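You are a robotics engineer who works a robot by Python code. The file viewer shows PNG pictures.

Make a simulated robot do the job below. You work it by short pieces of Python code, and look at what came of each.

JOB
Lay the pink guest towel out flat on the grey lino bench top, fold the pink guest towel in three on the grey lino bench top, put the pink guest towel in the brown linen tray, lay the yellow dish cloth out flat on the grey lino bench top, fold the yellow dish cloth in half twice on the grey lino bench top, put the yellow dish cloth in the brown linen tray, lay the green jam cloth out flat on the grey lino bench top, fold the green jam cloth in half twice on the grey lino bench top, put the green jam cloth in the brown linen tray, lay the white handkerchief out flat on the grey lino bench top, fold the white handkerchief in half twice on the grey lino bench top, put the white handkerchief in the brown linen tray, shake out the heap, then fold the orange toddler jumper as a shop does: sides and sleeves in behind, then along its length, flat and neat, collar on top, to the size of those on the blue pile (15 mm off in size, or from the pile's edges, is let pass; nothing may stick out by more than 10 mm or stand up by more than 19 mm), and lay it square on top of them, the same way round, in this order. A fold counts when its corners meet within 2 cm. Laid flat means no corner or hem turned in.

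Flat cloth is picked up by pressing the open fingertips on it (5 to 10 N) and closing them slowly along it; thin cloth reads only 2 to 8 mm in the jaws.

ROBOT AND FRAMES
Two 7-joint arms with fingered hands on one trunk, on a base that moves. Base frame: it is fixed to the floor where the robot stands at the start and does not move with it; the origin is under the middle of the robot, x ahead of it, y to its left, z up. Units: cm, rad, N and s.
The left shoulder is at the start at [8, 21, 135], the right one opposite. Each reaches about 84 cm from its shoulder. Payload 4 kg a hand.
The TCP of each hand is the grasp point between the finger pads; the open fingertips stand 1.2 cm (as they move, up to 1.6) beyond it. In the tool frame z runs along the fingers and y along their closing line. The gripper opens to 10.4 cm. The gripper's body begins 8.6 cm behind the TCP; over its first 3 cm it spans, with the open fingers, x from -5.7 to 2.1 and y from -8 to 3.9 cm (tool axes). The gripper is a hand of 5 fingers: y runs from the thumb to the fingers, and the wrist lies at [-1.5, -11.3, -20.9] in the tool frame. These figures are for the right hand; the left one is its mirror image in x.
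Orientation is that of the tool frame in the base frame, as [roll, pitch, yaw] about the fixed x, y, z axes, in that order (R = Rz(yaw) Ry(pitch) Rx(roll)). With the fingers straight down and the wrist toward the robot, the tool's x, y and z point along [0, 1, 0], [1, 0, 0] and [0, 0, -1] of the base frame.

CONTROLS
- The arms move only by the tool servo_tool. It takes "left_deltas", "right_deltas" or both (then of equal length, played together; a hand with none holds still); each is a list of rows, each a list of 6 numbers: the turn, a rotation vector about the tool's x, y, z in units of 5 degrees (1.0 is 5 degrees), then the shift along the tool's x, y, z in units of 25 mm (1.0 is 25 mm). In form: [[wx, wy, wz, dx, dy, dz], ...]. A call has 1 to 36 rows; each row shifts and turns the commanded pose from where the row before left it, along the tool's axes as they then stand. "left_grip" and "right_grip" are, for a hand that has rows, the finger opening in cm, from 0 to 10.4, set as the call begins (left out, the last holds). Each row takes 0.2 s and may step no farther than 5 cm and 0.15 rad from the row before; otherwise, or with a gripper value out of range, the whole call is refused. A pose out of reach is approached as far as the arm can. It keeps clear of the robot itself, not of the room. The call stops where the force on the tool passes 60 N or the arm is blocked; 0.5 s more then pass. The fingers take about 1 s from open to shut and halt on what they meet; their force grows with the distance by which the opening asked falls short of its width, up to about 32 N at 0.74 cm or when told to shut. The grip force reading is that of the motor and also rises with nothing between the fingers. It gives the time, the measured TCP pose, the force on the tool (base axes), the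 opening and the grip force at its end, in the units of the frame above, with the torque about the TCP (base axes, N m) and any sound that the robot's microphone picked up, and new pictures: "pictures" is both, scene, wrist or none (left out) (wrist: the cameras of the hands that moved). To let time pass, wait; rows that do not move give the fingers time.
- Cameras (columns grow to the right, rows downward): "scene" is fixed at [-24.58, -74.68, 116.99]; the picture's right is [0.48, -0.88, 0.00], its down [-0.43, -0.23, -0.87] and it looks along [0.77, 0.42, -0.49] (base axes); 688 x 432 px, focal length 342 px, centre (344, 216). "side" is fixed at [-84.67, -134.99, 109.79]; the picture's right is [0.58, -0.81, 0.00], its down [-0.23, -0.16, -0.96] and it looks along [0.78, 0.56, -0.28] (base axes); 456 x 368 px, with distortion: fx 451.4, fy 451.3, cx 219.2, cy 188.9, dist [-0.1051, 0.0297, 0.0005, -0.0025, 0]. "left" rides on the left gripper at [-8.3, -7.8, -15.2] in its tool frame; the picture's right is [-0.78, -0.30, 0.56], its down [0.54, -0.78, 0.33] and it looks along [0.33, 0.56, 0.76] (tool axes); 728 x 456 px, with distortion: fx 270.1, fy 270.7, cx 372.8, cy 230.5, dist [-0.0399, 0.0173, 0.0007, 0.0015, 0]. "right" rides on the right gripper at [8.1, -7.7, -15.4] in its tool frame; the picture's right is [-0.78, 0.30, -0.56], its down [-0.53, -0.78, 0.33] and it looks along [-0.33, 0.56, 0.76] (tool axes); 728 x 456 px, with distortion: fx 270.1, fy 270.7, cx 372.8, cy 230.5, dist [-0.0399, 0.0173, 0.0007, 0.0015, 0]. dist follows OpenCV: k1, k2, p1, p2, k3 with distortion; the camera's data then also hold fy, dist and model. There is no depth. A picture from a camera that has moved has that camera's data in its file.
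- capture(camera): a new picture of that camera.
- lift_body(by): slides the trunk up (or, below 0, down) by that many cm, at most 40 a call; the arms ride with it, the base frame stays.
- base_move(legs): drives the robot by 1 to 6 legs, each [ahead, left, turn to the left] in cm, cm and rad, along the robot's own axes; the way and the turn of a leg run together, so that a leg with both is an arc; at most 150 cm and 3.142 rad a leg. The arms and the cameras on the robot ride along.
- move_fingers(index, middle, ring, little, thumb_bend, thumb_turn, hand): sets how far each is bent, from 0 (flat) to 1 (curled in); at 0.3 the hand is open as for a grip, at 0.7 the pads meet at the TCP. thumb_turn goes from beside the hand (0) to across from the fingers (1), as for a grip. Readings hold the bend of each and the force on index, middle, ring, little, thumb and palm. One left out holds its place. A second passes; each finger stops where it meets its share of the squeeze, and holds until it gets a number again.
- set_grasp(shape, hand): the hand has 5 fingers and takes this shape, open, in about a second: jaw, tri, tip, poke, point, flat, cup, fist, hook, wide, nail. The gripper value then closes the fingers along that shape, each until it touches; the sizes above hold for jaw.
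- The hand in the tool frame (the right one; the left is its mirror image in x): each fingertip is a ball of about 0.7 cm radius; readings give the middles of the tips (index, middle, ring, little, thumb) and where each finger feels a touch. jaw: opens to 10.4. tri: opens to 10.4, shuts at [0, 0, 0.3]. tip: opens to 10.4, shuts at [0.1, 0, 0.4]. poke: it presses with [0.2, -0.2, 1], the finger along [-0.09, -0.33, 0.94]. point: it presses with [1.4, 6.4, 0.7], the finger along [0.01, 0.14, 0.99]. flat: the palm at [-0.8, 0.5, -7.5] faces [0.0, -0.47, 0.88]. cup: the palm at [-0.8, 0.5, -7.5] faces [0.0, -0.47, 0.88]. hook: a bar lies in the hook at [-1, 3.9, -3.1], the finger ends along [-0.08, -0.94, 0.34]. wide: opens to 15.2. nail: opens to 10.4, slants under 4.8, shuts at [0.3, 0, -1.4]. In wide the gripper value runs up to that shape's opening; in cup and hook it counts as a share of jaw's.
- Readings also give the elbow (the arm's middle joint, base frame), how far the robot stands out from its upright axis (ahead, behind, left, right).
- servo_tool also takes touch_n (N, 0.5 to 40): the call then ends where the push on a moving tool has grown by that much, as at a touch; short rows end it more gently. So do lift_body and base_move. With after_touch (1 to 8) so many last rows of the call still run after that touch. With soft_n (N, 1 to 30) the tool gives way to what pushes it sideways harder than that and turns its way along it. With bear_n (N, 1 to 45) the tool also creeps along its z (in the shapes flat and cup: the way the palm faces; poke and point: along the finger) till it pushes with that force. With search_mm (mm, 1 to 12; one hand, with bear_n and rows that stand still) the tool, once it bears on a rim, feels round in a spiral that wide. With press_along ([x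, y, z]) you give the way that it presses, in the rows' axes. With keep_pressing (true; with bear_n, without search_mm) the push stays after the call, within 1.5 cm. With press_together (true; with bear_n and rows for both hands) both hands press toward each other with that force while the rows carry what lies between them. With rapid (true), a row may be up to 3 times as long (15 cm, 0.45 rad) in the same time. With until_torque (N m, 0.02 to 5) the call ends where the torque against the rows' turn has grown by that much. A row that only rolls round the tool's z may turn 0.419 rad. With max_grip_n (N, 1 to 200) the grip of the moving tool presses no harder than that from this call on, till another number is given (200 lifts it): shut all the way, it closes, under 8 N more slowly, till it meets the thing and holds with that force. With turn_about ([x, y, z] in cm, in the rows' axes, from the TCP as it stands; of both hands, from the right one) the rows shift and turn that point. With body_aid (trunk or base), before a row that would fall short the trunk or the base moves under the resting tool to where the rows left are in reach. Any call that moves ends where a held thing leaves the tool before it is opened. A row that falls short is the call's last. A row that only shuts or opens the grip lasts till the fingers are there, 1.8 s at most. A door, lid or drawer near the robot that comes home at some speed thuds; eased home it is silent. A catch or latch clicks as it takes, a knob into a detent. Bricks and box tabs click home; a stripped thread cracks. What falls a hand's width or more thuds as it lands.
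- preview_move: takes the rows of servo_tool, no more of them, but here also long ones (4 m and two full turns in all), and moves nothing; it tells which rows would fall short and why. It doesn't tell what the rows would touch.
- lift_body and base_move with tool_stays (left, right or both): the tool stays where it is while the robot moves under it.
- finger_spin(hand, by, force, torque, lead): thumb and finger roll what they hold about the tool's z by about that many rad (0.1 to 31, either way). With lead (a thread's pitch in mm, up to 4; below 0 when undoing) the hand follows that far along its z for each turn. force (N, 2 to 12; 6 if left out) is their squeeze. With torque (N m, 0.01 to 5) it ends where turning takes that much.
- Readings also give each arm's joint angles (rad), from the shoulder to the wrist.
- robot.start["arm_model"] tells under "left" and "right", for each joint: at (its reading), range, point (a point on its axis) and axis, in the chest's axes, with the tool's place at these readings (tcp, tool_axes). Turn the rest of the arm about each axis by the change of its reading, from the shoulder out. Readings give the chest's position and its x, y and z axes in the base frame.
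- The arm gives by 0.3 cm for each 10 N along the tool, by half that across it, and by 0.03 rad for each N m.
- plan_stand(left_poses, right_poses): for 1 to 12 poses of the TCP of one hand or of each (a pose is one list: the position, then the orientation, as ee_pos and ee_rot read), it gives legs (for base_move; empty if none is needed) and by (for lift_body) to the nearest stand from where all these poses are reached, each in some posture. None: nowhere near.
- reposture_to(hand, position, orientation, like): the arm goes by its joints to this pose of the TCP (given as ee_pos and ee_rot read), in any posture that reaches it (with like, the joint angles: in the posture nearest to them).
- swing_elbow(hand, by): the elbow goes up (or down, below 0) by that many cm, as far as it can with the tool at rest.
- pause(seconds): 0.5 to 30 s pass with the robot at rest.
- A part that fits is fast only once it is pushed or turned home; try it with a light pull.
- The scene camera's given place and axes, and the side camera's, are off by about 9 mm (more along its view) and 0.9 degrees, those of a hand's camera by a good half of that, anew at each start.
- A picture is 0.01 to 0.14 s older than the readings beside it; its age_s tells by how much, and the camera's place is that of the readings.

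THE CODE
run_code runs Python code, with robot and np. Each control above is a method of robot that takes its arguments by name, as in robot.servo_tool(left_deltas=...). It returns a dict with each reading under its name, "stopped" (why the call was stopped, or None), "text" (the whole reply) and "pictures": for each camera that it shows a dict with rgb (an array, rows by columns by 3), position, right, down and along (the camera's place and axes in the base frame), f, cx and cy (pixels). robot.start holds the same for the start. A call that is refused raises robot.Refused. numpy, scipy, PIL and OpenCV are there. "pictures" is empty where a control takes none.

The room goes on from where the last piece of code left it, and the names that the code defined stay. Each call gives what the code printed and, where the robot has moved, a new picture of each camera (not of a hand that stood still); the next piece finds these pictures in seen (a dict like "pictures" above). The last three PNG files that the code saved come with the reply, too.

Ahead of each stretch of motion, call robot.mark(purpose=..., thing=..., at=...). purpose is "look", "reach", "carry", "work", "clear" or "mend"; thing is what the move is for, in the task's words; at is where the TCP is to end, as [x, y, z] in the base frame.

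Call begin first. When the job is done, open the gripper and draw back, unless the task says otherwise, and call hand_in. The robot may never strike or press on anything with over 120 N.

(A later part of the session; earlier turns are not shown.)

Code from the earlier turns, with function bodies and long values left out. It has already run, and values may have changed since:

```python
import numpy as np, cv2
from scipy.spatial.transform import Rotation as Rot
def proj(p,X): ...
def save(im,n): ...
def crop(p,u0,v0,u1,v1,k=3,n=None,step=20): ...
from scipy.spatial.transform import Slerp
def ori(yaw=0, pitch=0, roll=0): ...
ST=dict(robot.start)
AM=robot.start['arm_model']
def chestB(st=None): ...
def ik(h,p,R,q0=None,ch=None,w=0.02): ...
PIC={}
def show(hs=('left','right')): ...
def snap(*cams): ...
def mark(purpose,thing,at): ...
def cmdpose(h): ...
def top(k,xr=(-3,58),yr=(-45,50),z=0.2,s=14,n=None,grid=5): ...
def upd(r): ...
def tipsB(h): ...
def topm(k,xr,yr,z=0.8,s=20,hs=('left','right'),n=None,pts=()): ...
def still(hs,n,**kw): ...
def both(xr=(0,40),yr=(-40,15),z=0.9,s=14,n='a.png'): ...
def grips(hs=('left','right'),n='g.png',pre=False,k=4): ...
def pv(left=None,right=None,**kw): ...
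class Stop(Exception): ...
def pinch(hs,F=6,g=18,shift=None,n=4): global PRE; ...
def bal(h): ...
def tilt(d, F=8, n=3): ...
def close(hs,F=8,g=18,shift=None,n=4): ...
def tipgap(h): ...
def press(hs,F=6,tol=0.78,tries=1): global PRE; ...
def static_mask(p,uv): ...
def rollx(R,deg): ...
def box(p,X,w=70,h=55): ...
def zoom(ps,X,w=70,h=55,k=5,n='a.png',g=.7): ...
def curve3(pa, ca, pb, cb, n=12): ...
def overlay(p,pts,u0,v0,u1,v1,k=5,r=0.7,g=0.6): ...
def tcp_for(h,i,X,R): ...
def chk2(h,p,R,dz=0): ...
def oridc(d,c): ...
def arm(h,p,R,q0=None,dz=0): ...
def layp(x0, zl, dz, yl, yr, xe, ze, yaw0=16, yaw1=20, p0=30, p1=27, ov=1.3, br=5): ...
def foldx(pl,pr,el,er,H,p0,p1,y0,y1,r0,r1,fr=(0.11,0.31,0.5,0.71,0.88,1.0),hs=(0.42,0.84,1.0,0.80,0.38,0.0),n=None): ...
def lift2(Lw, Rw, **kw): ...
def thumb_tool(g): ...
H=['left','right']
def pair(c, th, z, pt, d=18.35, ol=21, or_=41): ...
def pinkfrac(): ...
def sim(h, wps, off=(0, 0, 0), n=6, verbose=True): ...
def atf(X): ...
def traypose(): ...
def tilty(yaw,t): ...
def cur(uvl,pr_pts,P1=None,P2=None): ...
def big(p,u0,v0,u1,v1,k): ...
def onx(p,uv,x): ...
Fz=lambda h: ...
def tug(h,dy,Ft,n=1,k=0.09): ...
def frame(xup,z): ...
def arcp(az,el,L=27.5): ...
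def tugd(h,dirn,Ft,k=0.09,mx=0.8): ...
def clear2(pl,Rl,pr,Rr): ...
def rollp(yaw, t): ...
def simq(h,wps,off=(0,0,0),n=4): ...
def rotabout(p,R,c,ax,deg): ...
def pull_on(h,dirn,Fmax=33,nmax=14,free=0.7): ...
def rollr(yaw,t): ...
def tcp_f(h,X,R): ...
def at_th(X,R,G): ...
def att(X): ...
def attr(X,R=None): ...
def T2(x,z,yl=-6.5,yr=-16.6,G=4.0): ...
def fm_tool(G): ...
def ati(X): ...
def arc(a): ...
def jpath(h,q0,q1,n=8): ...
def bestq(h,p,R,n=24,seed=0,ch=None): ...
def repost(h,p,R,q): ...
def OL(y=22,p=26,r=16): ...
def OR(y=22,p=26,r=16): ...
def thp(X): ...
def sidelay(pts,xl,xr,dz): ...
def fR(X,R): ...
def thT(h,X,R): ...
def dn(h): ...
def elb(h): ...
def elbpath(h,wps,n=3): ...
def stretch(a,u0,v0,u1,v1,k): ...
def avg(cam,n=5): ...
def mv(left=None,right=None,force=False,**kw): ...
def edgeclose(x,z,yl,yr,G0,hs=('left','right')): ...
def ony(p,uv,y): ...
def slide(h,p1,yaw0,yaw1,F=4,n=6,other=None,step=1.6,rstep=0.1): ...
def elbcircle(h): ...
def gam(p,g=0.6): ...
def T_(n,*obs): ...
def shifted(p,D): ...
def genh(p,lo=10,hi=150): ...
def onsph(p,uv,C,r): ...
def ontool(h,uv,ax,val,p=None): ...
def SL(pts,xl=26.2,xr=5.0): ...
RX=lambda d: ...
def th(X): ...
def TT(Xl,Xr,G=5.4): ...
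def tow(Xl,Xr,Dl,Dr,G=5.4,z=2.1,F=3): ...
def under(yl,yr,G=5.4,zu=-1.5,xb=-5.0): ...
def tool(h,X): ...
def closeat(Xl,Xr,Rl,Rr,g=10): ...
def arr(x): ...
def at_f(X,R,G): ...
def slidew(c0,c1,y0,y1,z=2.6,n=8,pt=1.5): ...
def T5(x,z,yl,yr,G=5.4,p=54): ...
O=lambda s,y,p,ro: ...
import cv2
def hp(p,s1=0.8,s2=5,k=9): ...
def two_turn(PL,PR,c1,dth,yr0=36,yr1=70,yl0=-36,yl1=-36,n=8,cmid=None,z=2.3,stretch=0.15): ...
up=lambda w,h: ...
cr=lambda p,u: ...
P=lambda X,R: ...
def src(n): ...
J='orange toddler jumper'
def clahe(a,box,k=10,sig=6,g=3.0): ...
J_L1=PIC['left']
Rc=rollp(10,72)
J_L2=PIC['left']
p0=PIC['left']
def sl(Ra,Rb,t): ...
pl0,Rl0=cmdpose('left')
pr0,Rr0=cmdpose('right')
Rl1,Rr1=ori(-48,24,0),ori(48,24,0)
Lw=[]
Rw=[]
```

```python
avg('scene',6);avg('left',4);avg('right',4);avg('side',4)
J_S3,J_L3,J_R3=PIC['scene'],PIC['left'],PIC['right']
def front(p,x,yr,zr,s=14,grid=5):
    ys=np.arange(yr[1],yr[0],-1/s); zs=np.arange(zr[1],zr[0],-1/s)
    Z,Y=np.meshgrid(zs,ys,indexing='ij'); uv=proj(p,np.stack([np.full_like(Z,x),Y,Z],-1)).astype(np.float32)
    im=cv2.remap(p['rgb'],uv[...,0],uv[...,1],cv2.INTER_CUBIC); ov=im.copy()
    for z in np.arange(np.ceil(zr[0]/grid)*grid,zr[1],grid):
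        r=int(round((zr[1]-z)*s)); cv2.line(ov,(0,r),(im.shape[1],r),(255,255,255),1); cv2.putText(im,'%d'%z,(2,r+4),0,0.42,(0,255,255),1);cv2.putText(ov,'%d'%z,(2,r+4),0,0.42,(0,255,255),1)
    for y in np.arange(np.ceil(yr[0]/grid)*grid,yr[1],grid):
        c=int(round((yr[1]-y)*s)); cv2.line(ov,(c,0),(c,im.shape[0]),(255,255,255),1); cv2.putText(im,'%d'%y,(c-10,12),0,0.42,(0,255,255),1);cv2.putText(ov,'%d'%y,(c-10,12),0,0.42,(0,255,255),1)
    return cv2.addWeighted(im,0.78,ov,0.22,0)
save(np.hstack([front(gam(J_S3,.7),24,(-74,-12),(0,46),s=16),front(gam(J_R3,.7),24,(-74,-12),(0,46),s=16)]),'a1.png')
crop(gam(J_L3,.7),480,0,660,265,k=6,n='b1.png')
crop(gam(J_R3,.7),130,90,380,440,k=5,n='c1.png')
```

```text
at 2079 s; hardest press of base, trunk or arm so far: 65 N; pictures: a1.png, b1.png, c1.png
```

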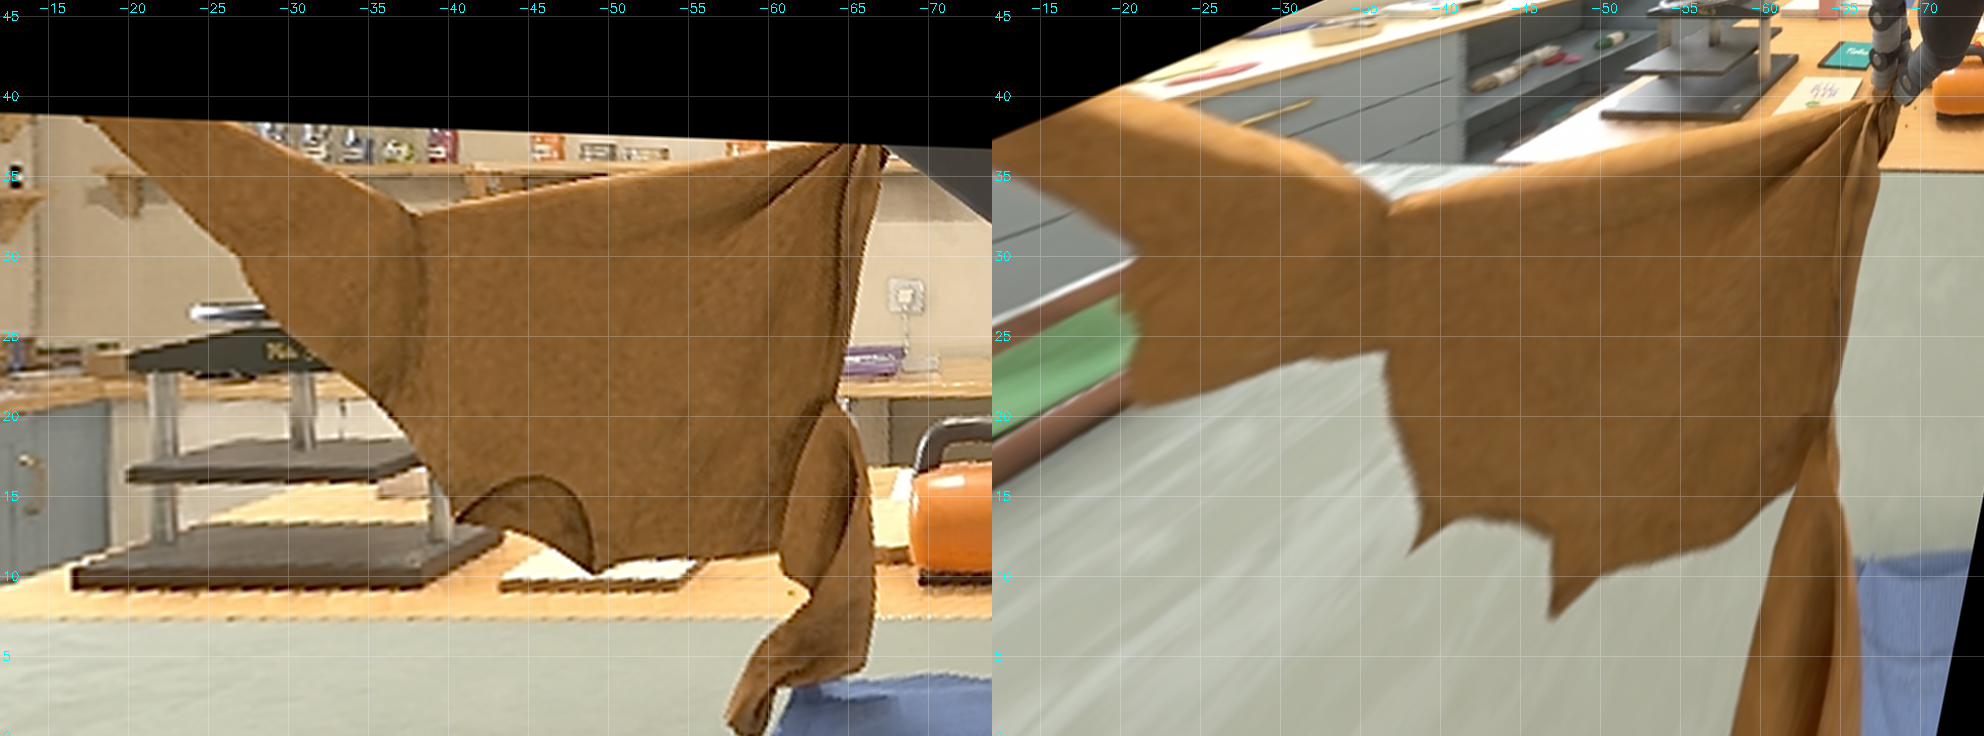

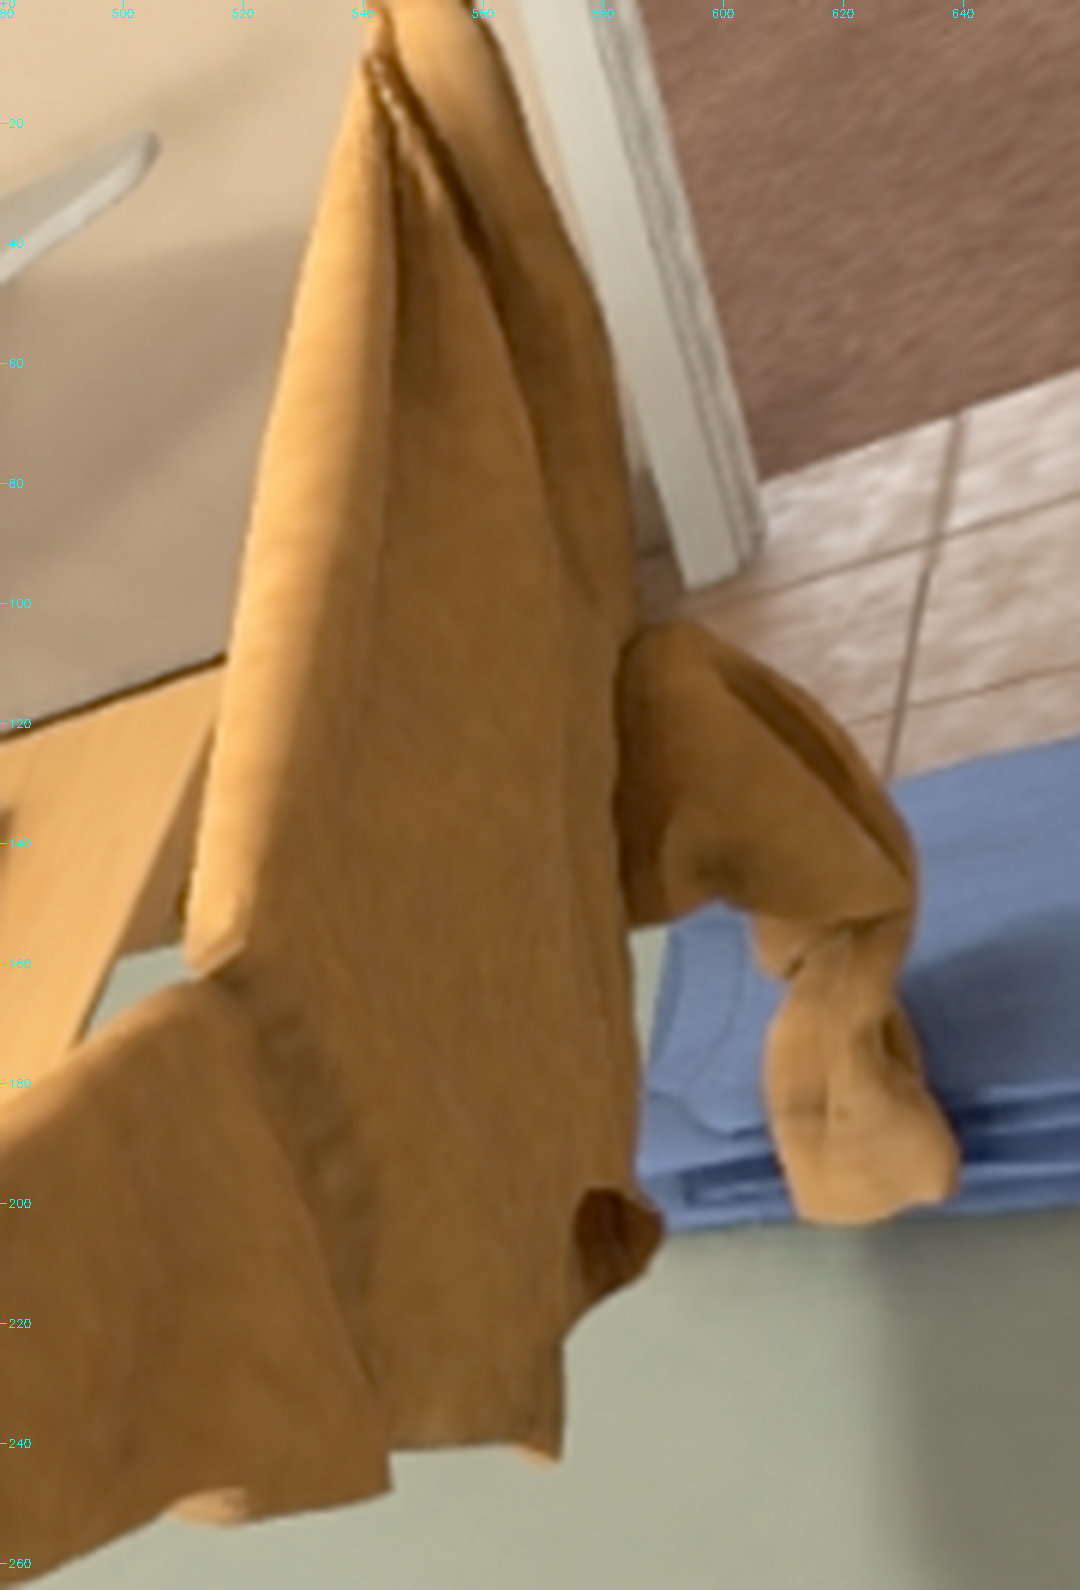

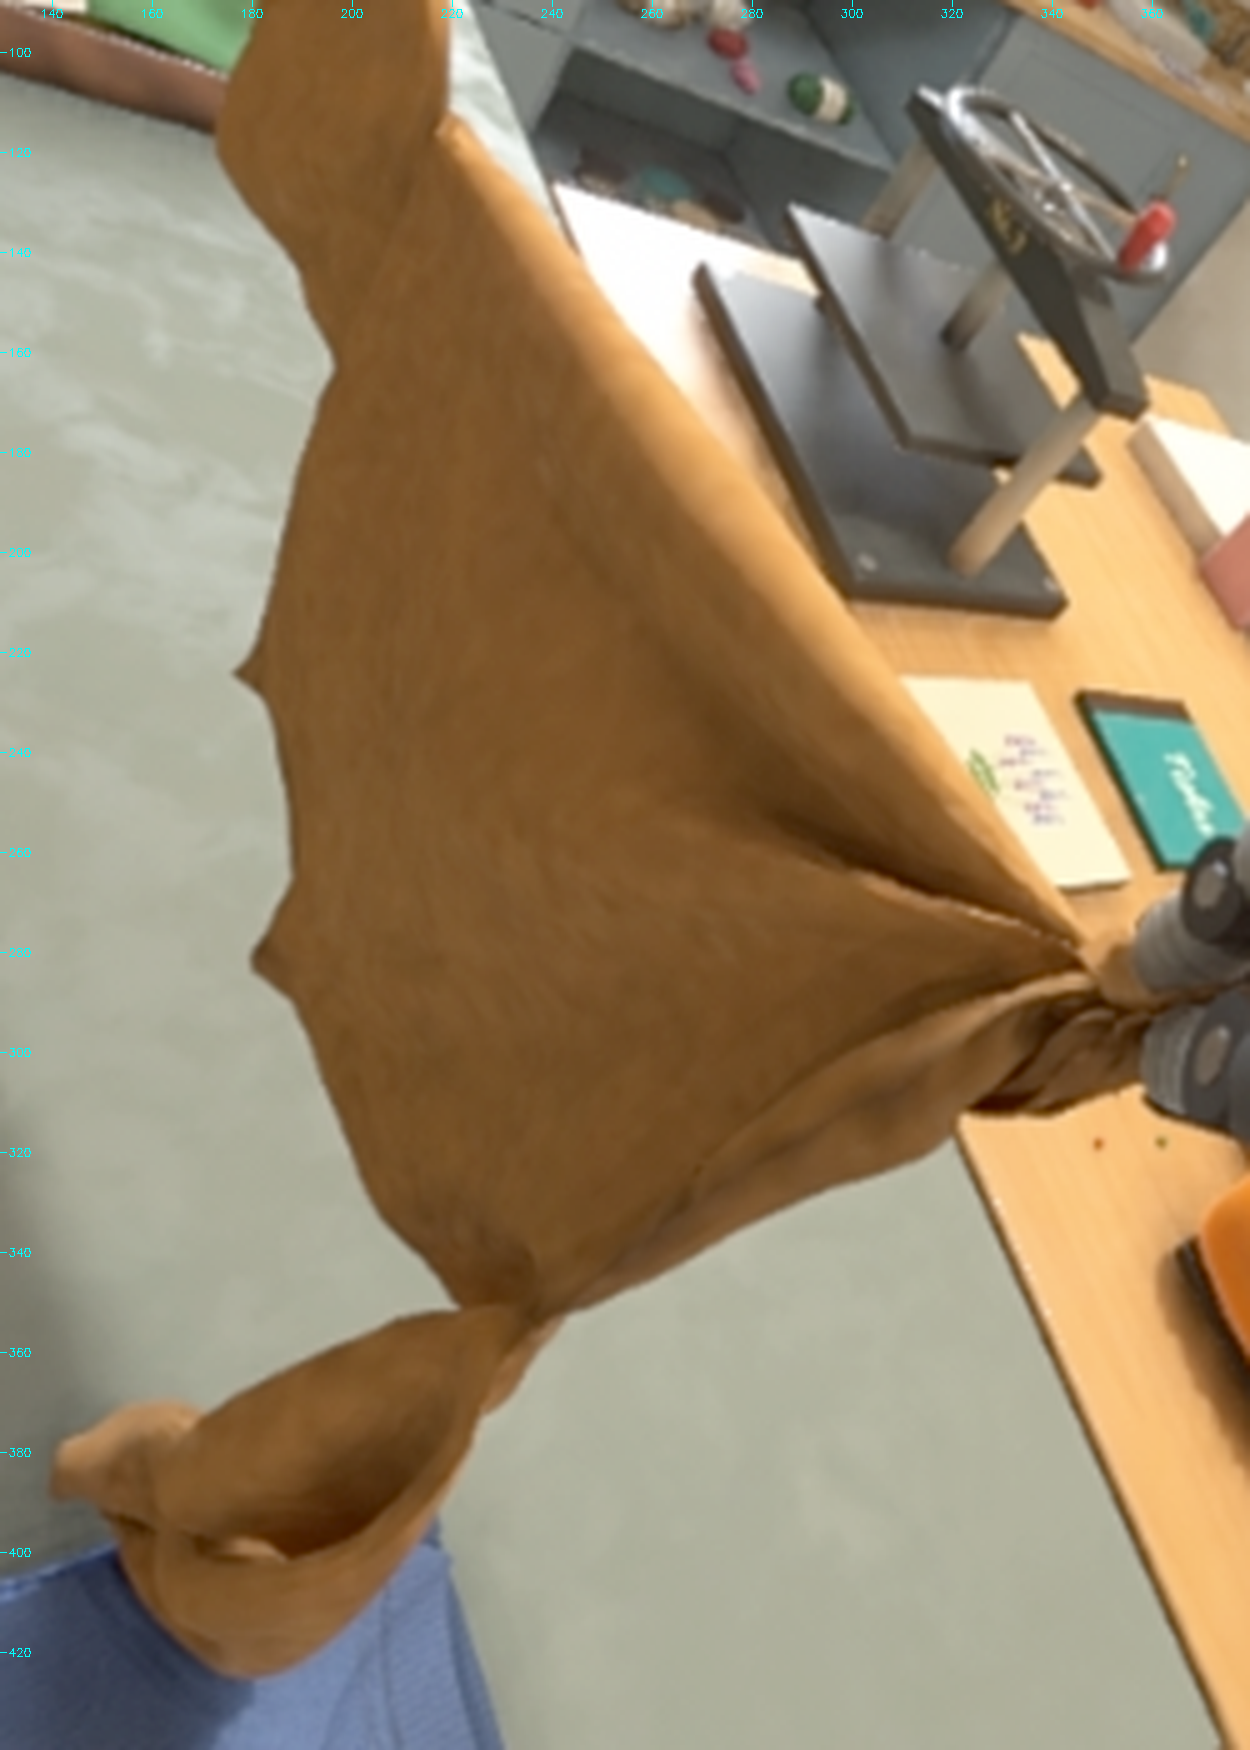

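```python
mark('carry',J,[8,12,50])
mv(left=[([23,-17.5,51],ori(-48,36,0))],right=[([23.5,-67,51],ori(48,36,0))],step=3)
upd(robot.base_move(legs=[[2.5,7.5,0.436]]))
print(ST['stopped'],chestB()[0]); show()
W_l=[([5,8,47],ori(-35,36)),([3,0,31],ori(-35,30)),([-1,-10,20],ori(-35,24)),([-1,-20,9],ori(-35,20))]
W_r=[([46,-16.5,47],ori(55,42)),([46.5,-24.5,31],ori(60,38)),([42.5,-34.5,20],ori(62,32)),([37,-46,8],ori(62,28))]
print(pv(W_l,W_r)); print(elbpath('left',W_l).round(0)[2::3],elbpath('right',W_r).round(0)[2::3])
snap('scene','side','left','right')
```

```text
None [-33.15937124 -36.08661303  46.68      ]
left p [ 7.2  12.14 51.04] ypr [-22.8  35.9  -0.1] F [1.1 0.6 0.2] gap 0.0 gf 12.3 ff [0.0, 0.0, 0.0, 0.0, 0.1, 0.0] elb [-22.  11.  35.]
right p [ 28.64 -32.5   50.87] ypr [73.3 36.5 -0.2] F [ 0.6  0.7 -1.1] gap 0.0 gf 12.3 ff [0.0, 0.1, 0.0, 0.0, 0.1, 0.1] elb [ 10. -59.  35.]
True
[[ 11.  45. -15.]
 [  5.  36. -26.]
 [ -2.  24. -30.]
 [ -9.  16. -29.]] [[ 45. -12.  -7.]
 [ 42. -16. -15.]
 [ 38. -20. -20.]
 [ 33. -23. -24.]]
at 2088 s; hardest press of base, trunk or arm so far: 65 N; pictures: scene, right, left, side
```

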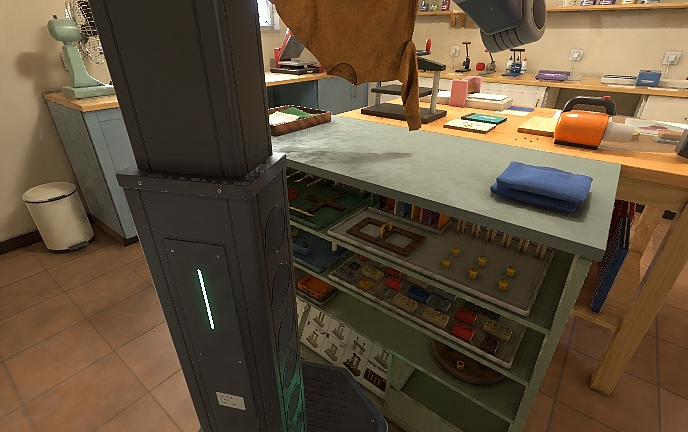

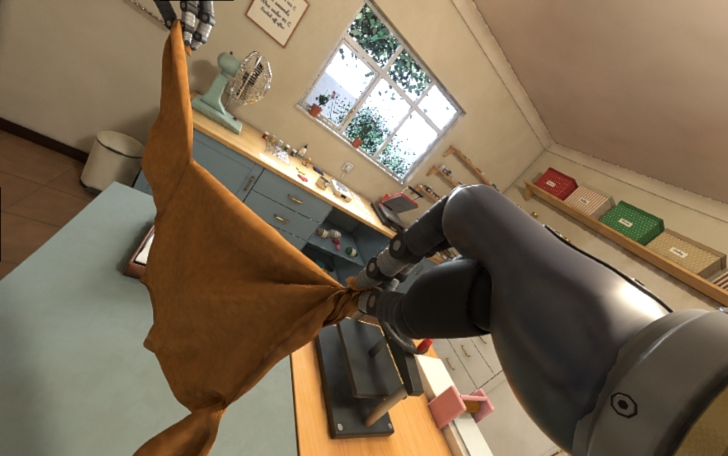

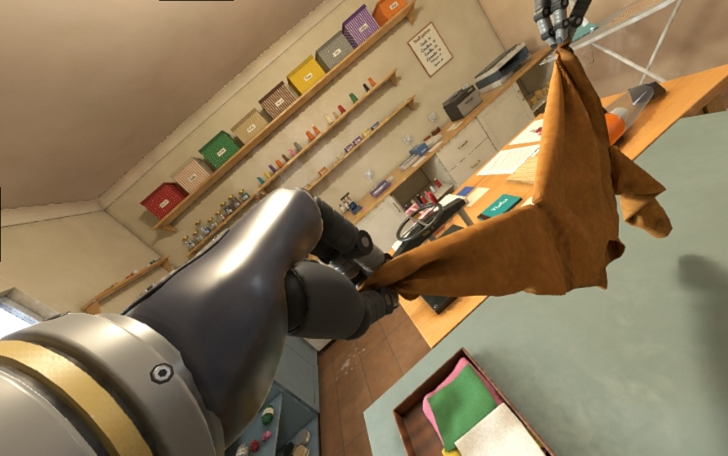

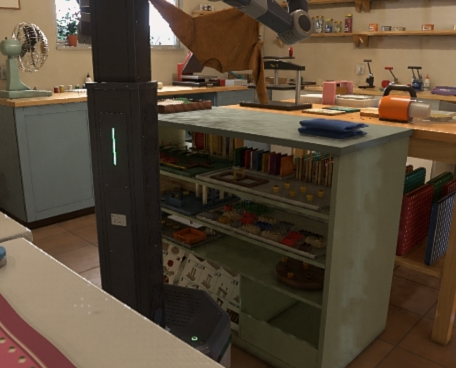

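```python
_elb0=elbpath
def elbpath(h,wps,n=3): return _elb0(h,wps,n)@chestB()[1]
W_l=[([5,8,48],ori(-35,36)),([3,1,32],ori(-35,30)),([0,-8,20],ori(-35,22)),([1,-16,10],ori(-35,16))]
W_r=[([46,-16.5,48],ori(55,42)),([46.5,-23.5,32],ori(60,38)),([42.5,-33.5,20],ori(62,32)),([37.5,-45,8],ori(62,28))]
print(elbpath('left',W_l).round(0)[2::3])
mark('carry',J,[37.5,-45,8])
mv(left=W_l,right=W_r,step=3.2)
snap('scene','side','left','right'); show()
crop(PIC['scene'],270,60,520,200,k=7,n='a1.png')
```

```text
[[ 30.  37. -14.]
 [ 21.  31. -25.]
 [ 11.  24. -30.]
 [  4.  20. -30.]]
left p [  0.99 -15.8    9.66] ypr [-35.   15.8   0.2] F [ 0.1  0.3 -0.1] gap 0.0 gf 12.0 ff [0.0, 0.0, 0.0, 0.0, 0.0, 0.0] elb [-38. -16.  17.]
right p [ 37.53 -45.11   7.96] ypr [62.  27.9  0.1] F [ 0.3  0.3 -0.8] gap 0.0 gf 11.8 ff [0.0, 0.0, 0.1, 0.0, 0.0, 0.0] elb [ -0. -59.  23.]
at 2095 s; hardest press of base, trunk or arm so far: 65 N; pictures: scene, right, left, side, a1.png
```

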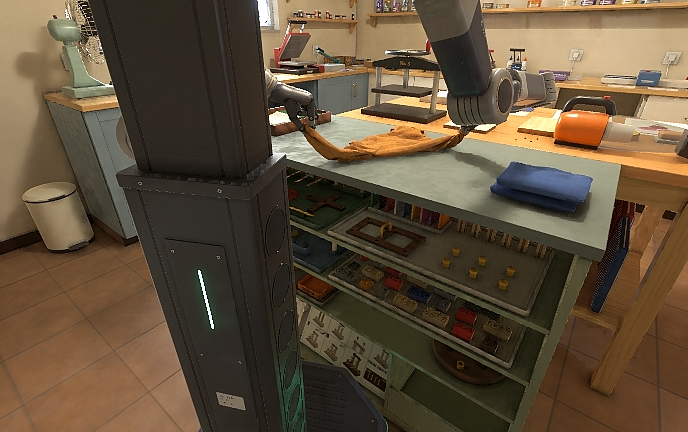

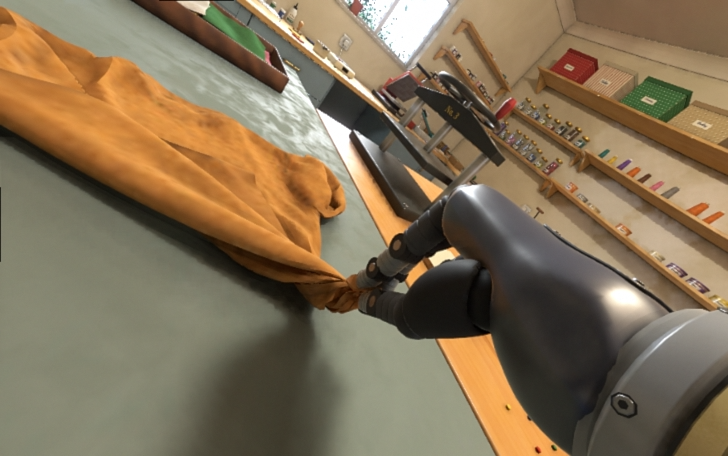

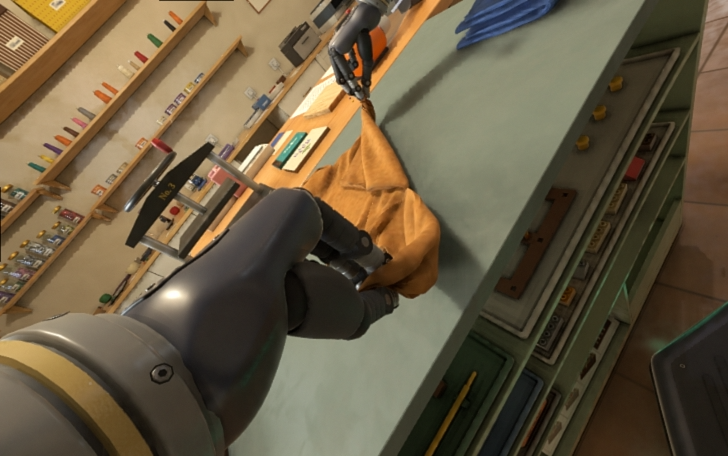

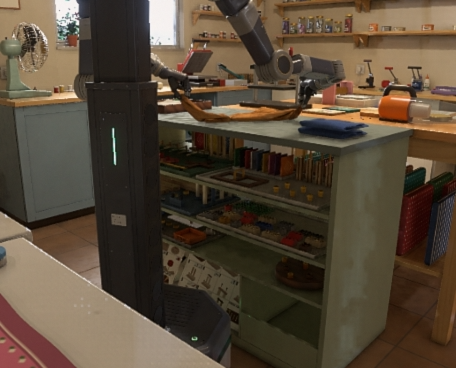

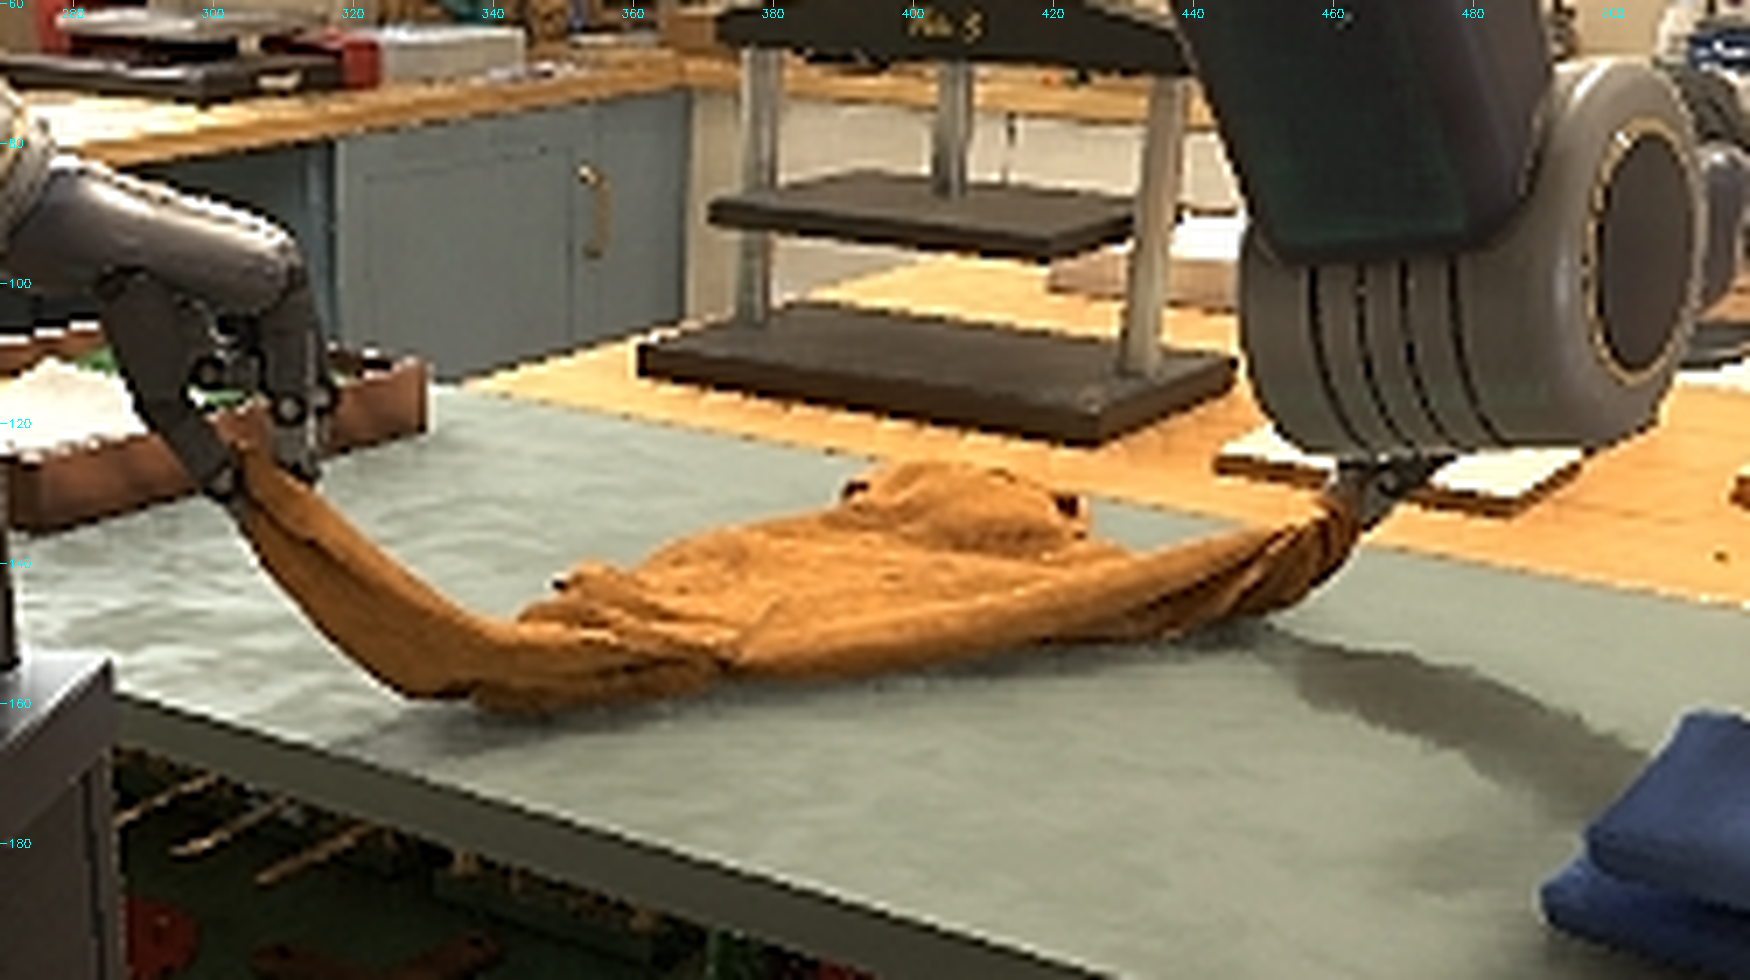

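```python
save(np.hstack([top('left',(-5,55),(-55,10),z=1.2,s=10),top('right',(-5,55),(-55,10),z=1.2,s=10),top('scene',(-5,55),(-55,10),z=1.2,s=10)]),'a1.png')
```

```text
at 2095 s; hardest press of base, trunk or arm so far: 65 N; pictures: a1.png
```

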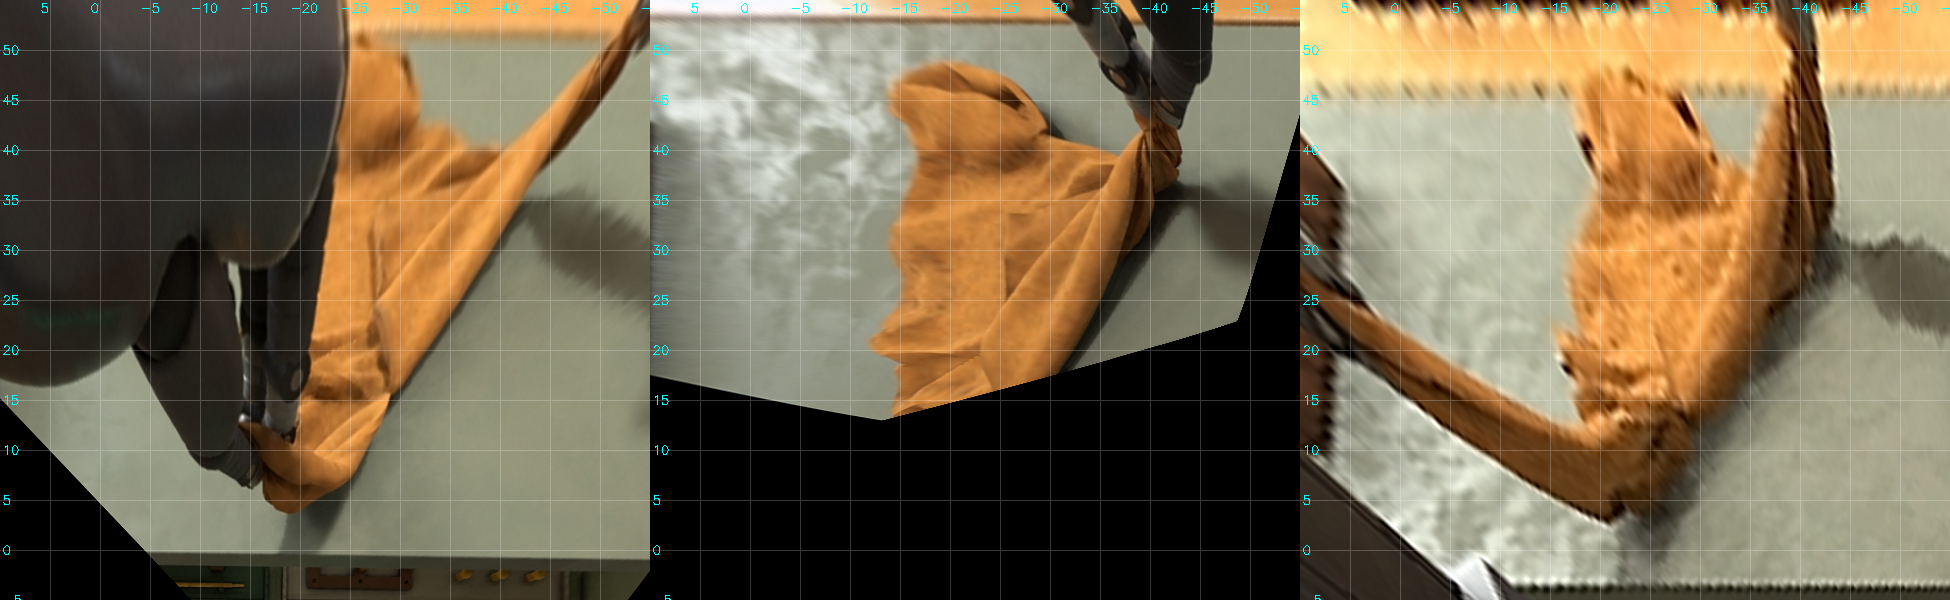

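```python
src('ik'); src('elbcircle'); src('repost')
mark('clear',J,[36,-47,17])
mv(left=[([0.5,-19,5.5],ori(-42,14))],right=[([37.5,-47.5,4.5],ori(62,24))],step=2.5)
r=lift2([([0.2,-18.6,7],ori(-42,14)),([4,-10,18],ori(-40,14))],[([37.3,-47.8,6],ori(62,24)),([30,-48,18],ori(50,16))],lg=5,rg=5,step=2.5)
snap('scene','side','left','right'); show()
save(np.hstack([top('left',(-5,55),(-55,10),z=1.2,s=10),top('right',(-5,55),(-55,10),z=1.2,s=10),top('scene',(-5,55),(-55,10),z=1.2,s=10)]),'a1.png')
```

```text
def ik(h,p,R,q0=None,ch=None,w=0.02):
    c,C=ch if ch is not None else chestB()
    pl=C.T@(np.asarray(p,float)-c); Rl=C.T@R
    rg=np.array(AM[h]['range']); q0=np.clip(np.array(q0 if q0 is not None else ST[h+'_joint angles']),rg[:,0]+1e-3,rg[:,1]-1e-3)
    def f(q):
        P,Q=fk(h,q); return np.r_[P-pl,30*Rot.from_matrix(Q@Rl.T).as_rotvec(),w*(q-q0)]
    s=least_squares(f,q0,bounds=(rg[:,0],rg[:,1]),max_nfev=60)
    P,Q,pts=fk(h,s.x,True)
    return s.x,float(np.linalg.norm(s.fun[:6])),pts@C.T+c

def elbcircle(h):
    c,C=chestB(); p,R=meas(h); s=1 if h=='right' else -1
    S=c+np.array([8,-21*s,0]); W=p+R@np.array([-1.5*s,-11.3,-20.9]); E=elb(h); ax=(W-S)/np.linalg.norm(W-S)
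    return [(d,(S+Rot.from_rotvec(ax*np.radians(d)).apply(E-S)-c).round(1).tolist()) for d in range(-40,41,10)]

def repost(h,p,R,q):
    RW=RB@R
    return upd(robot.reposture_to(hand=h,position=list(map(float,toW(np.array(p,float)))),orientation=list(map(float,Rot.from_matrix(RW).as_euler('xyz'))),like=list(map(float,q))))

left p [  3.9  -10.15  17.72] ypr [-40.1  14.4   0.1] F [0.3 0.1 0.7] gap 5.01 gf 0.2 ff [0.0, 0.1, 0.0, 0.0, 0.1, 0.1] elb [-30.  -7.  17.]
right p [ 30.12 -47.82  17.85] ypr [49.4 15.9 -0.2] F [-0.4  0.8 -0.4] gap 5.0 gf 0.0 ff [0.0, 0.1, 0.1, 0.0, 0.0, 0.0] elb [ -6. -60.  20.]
at 2099 s; hardest press of base, trunk or arm so far: 65 N; pictures: scene, right, left, side, a1.png
```

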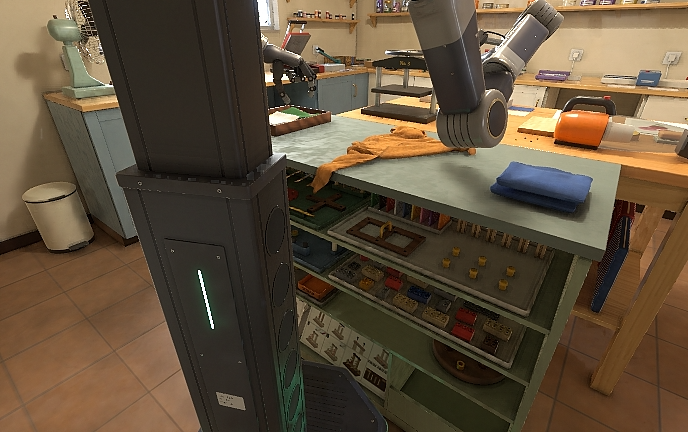

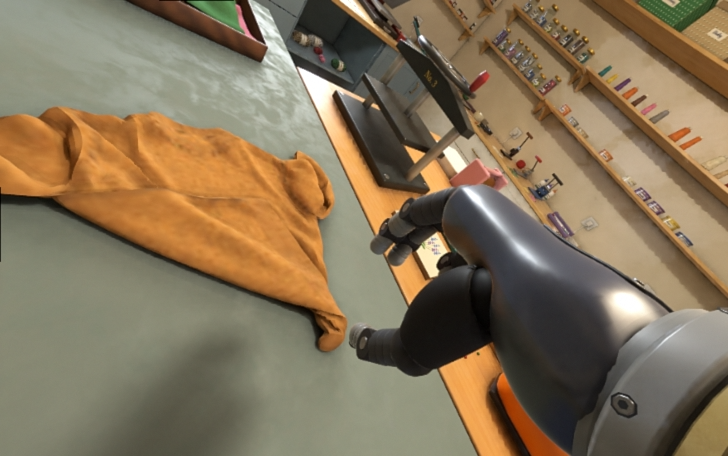

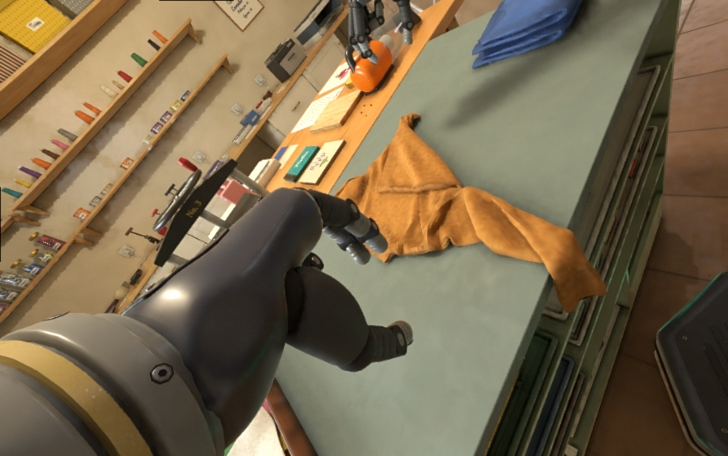

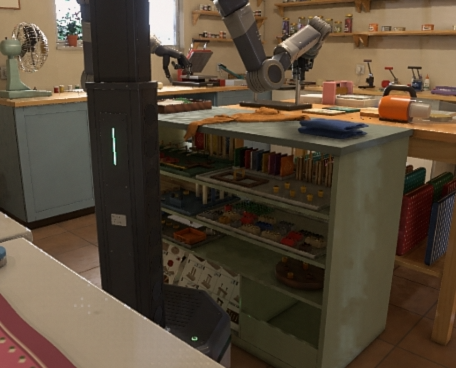

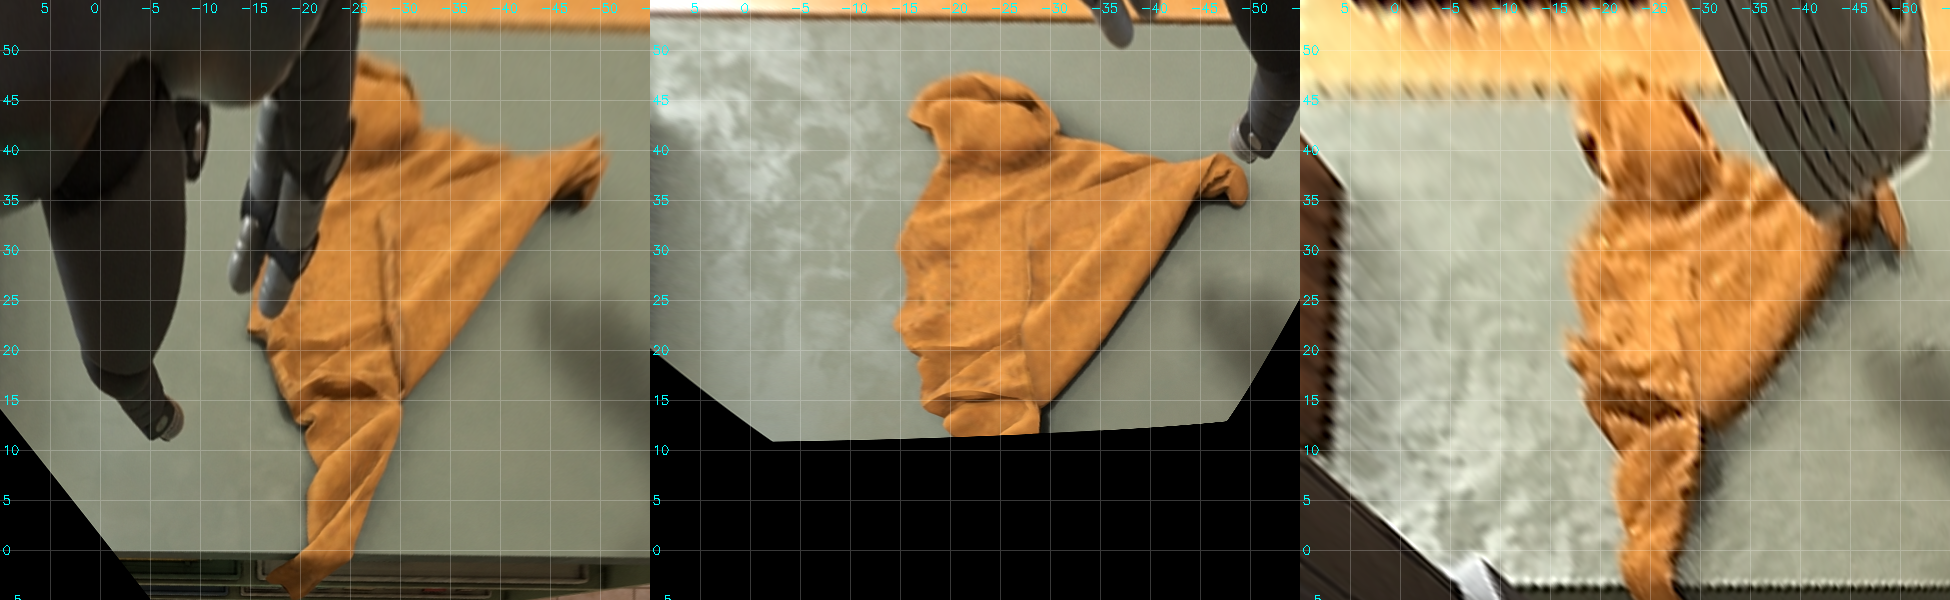

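```python
def Rz(a): return Rot.from_euler('z',a,degrees=True).as_matrix()
def stand(bx,by,yw,poses,cz=46.6,verbose=True):
    c=np.array([bx,by,cz]);C=Rz(yw);out=[]
    for h,p,R in poses:
        q0=np.array(QN[h]); q,e,pts=ik(h,p,R,q0=q0,ch=(c,C)); rg=np.array(AM[h]['range'])
        m=np.minimum(q-rg[:,0],rg[:,1]-q); s=1 if h=='right' else -1
        Wd=np.linalg.norm(np.array(p)+R@np.array([-1.5*s,-11.3,-20.9])-(c+C@np.array([8,-21*s,0])))
        out.append((h,round(e,2),round(float(m.min()),2),int(m.argmin())+1,round(Wd,1),(C.T@(pts[3]-c)).round(0).tolist()))
    if verbose: print((bx,by,yw),*out,sep='\n   ')
    return out
QN={h:ST[h+'_joint angles'] for h in H}
poses=[('left',[36.5,-18.5,2],ori(-92,0,8)),('right',[15.5,-18,2],ori(-65,0,-3))]
for b in((-31,0,-30),(-30,-8,-30),(-30,-5,-20),(-30,0,-40)): stand(*b,poses)
print(ori(-92,0,8).round(2))
```

```text
(-31, 0, -30)
   ('left', 0.0, 0.29, 4, np.float64(58.5), [32.0, 26.0, -18.0])
   ('right', 0.0, 0.4, 6, np.float64(52.7), [26.0, -13.0, -23.0])
(-30, -8, -30)
   ('left', 0.0, 0.65, 4, np.float64(55.2), [26.0, 30.0, -22.0])
   ('right', 0.0, 0.36, 6, np.float64(54.6), [26.0, -8.0, -21.0])
(-30, -5, -20)
   ('left', 0.0, 0.17, 4, np.float64(59.2), [33.0, 23.0, -16.0])
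   ('right', 0.0, 0.26, 6, np.float64(50.4), [25.0, -15.0, -24.0])
(-30, 0, -40)
   ('left', 0.0, 0.69, 4, np.float64(54.7), [25.0, 30.0, -23.0])
   ('right', 0.0, 0.49, 6, np.float64(54.9), [26.0, -8.0, -20.0])
[[ 0.99 -0.03  0.14]
 [-0.03 -1.   -0.  ]
 [ 0.14  0.   -0.99]]
at 2099 s; hardest press of base, trunk or arm so far: 65 N; pictures: none, as the robot has not moved
```

```python
def drive(x,y,yaw,**kw):
    c,C=chestB(); y0=np.degrees(np.arctan2(C[1,0],C[0,0])); t=np.radians(yaw-y0)
    d=Rz(-(y0+yaw)/2)@np.array([x-c[0],y-c[1],0])/np.sinc(t/2/np.pi)
    upd(robot.base_move(legs=[[float(d[0]),float(d[1]),float(t)]],**kw))
    c,C=chestB(); print('base',ST['stopped'],c.round(1),round(float(np.degrees(np.arctan2(C[1,0],C[0,0]))),1))
mark('reach',J,[35.5,-16,10])
drive(-30.5,-5,-33)
show()
RA,RB_=ori(-92,0,8),ori(-65,0,-3)
Wl=[([24,-15,17],ori(-95,8,4)),([36,-16,9],RA)]; Wr=[([4,-40,18],ori(-38,8,0)),([14,-17,10],RB_)]
print(pv(Wl,Wr))
```

```text
base None [-30.5  -5.3  46.6] -33.1
left p [ 11.19 -23.1   17.9 ] ypr [-98.3  14.5   0.1] F [ 0.4  0.7 -0.3] gap 5.01 gf 0.0 ff [0.0, 0.0, 0.0, 0.0, 0.1, 0.0] elb [-4.  8. 18.]
right p [ -7.39 -65.18  17.91] ypr [-8.7 16.  -0.2] F [ 0.1 -0.6 -0.7] gap 5.0 gf 0.1 ff [0.0, 0.1, 0.0, 0.0, 0.0, 0.0] elb [-37. -41.  20.]
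True
at 2102 s; hardest press of base, trunk or arm so far: 65 N; pictures: scene, right, left, side
```

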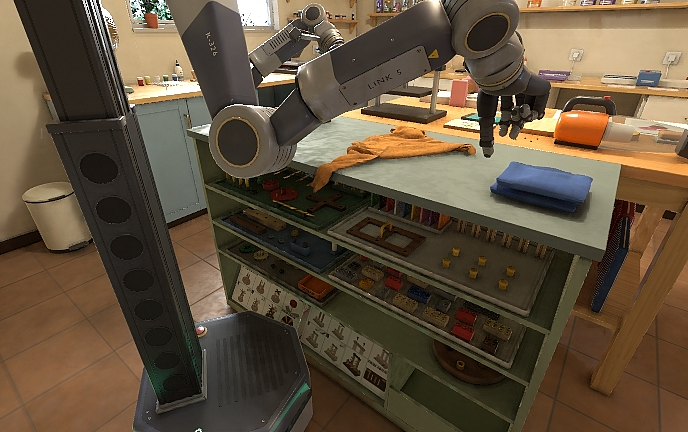

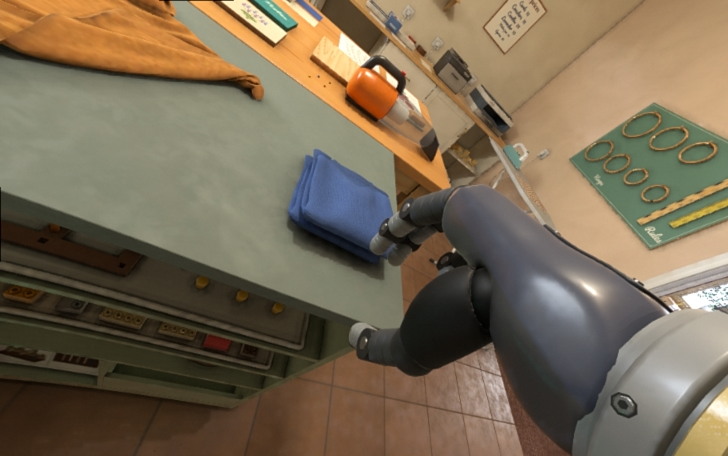

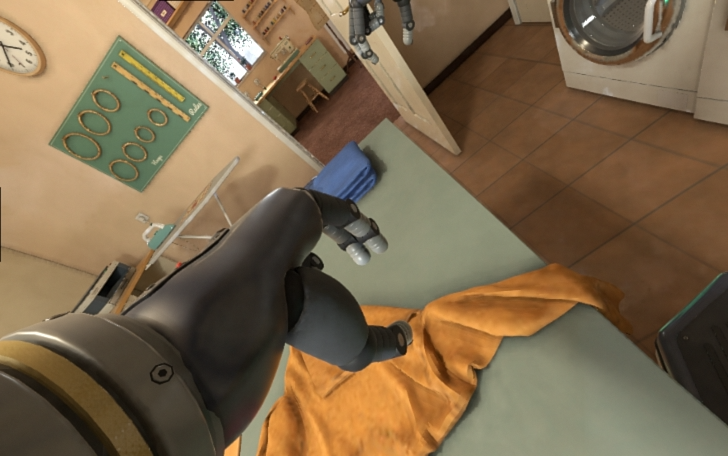

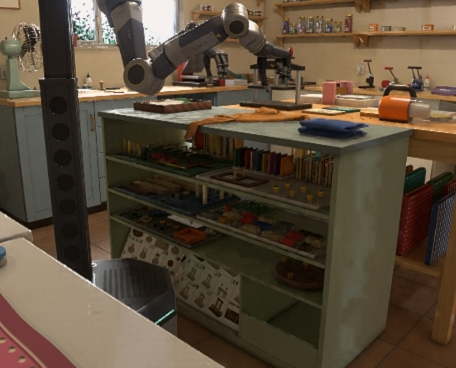

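```python
avg('right',6); J_R4=PIC['right']
mv(left=Wl,right=Wr)
avg('left',3);avg('right',3);show()
both((2,50),(-42,-2),z=1.0,s=22,n='a1.png')
```

```text
left p [ 35.98 -15.87   8.94] ypr [-92.1  -0.1   7.9] F [0.2 0.1 0. ] gap 5.01 gf 0.1 ff [0.0, 0.0, 0.0, 0.0, 0.0, 0.1] elb [ 8.  7. 24.]
right p [ 13.97 -17.13   9.92] ypr [-64.8   0.3  -3.1] F [-0.7 -0.6  1.7] gap 5.0 gf 0.0 ff [0.1, 0.0, 0.0, 0.1, 0.0, 0.0] elb [-14. -26.  26.]
at 2105 s; hardest press of base, trunk or arm so far: 65 N; pictures: scene, right, left, side, a1.png
```

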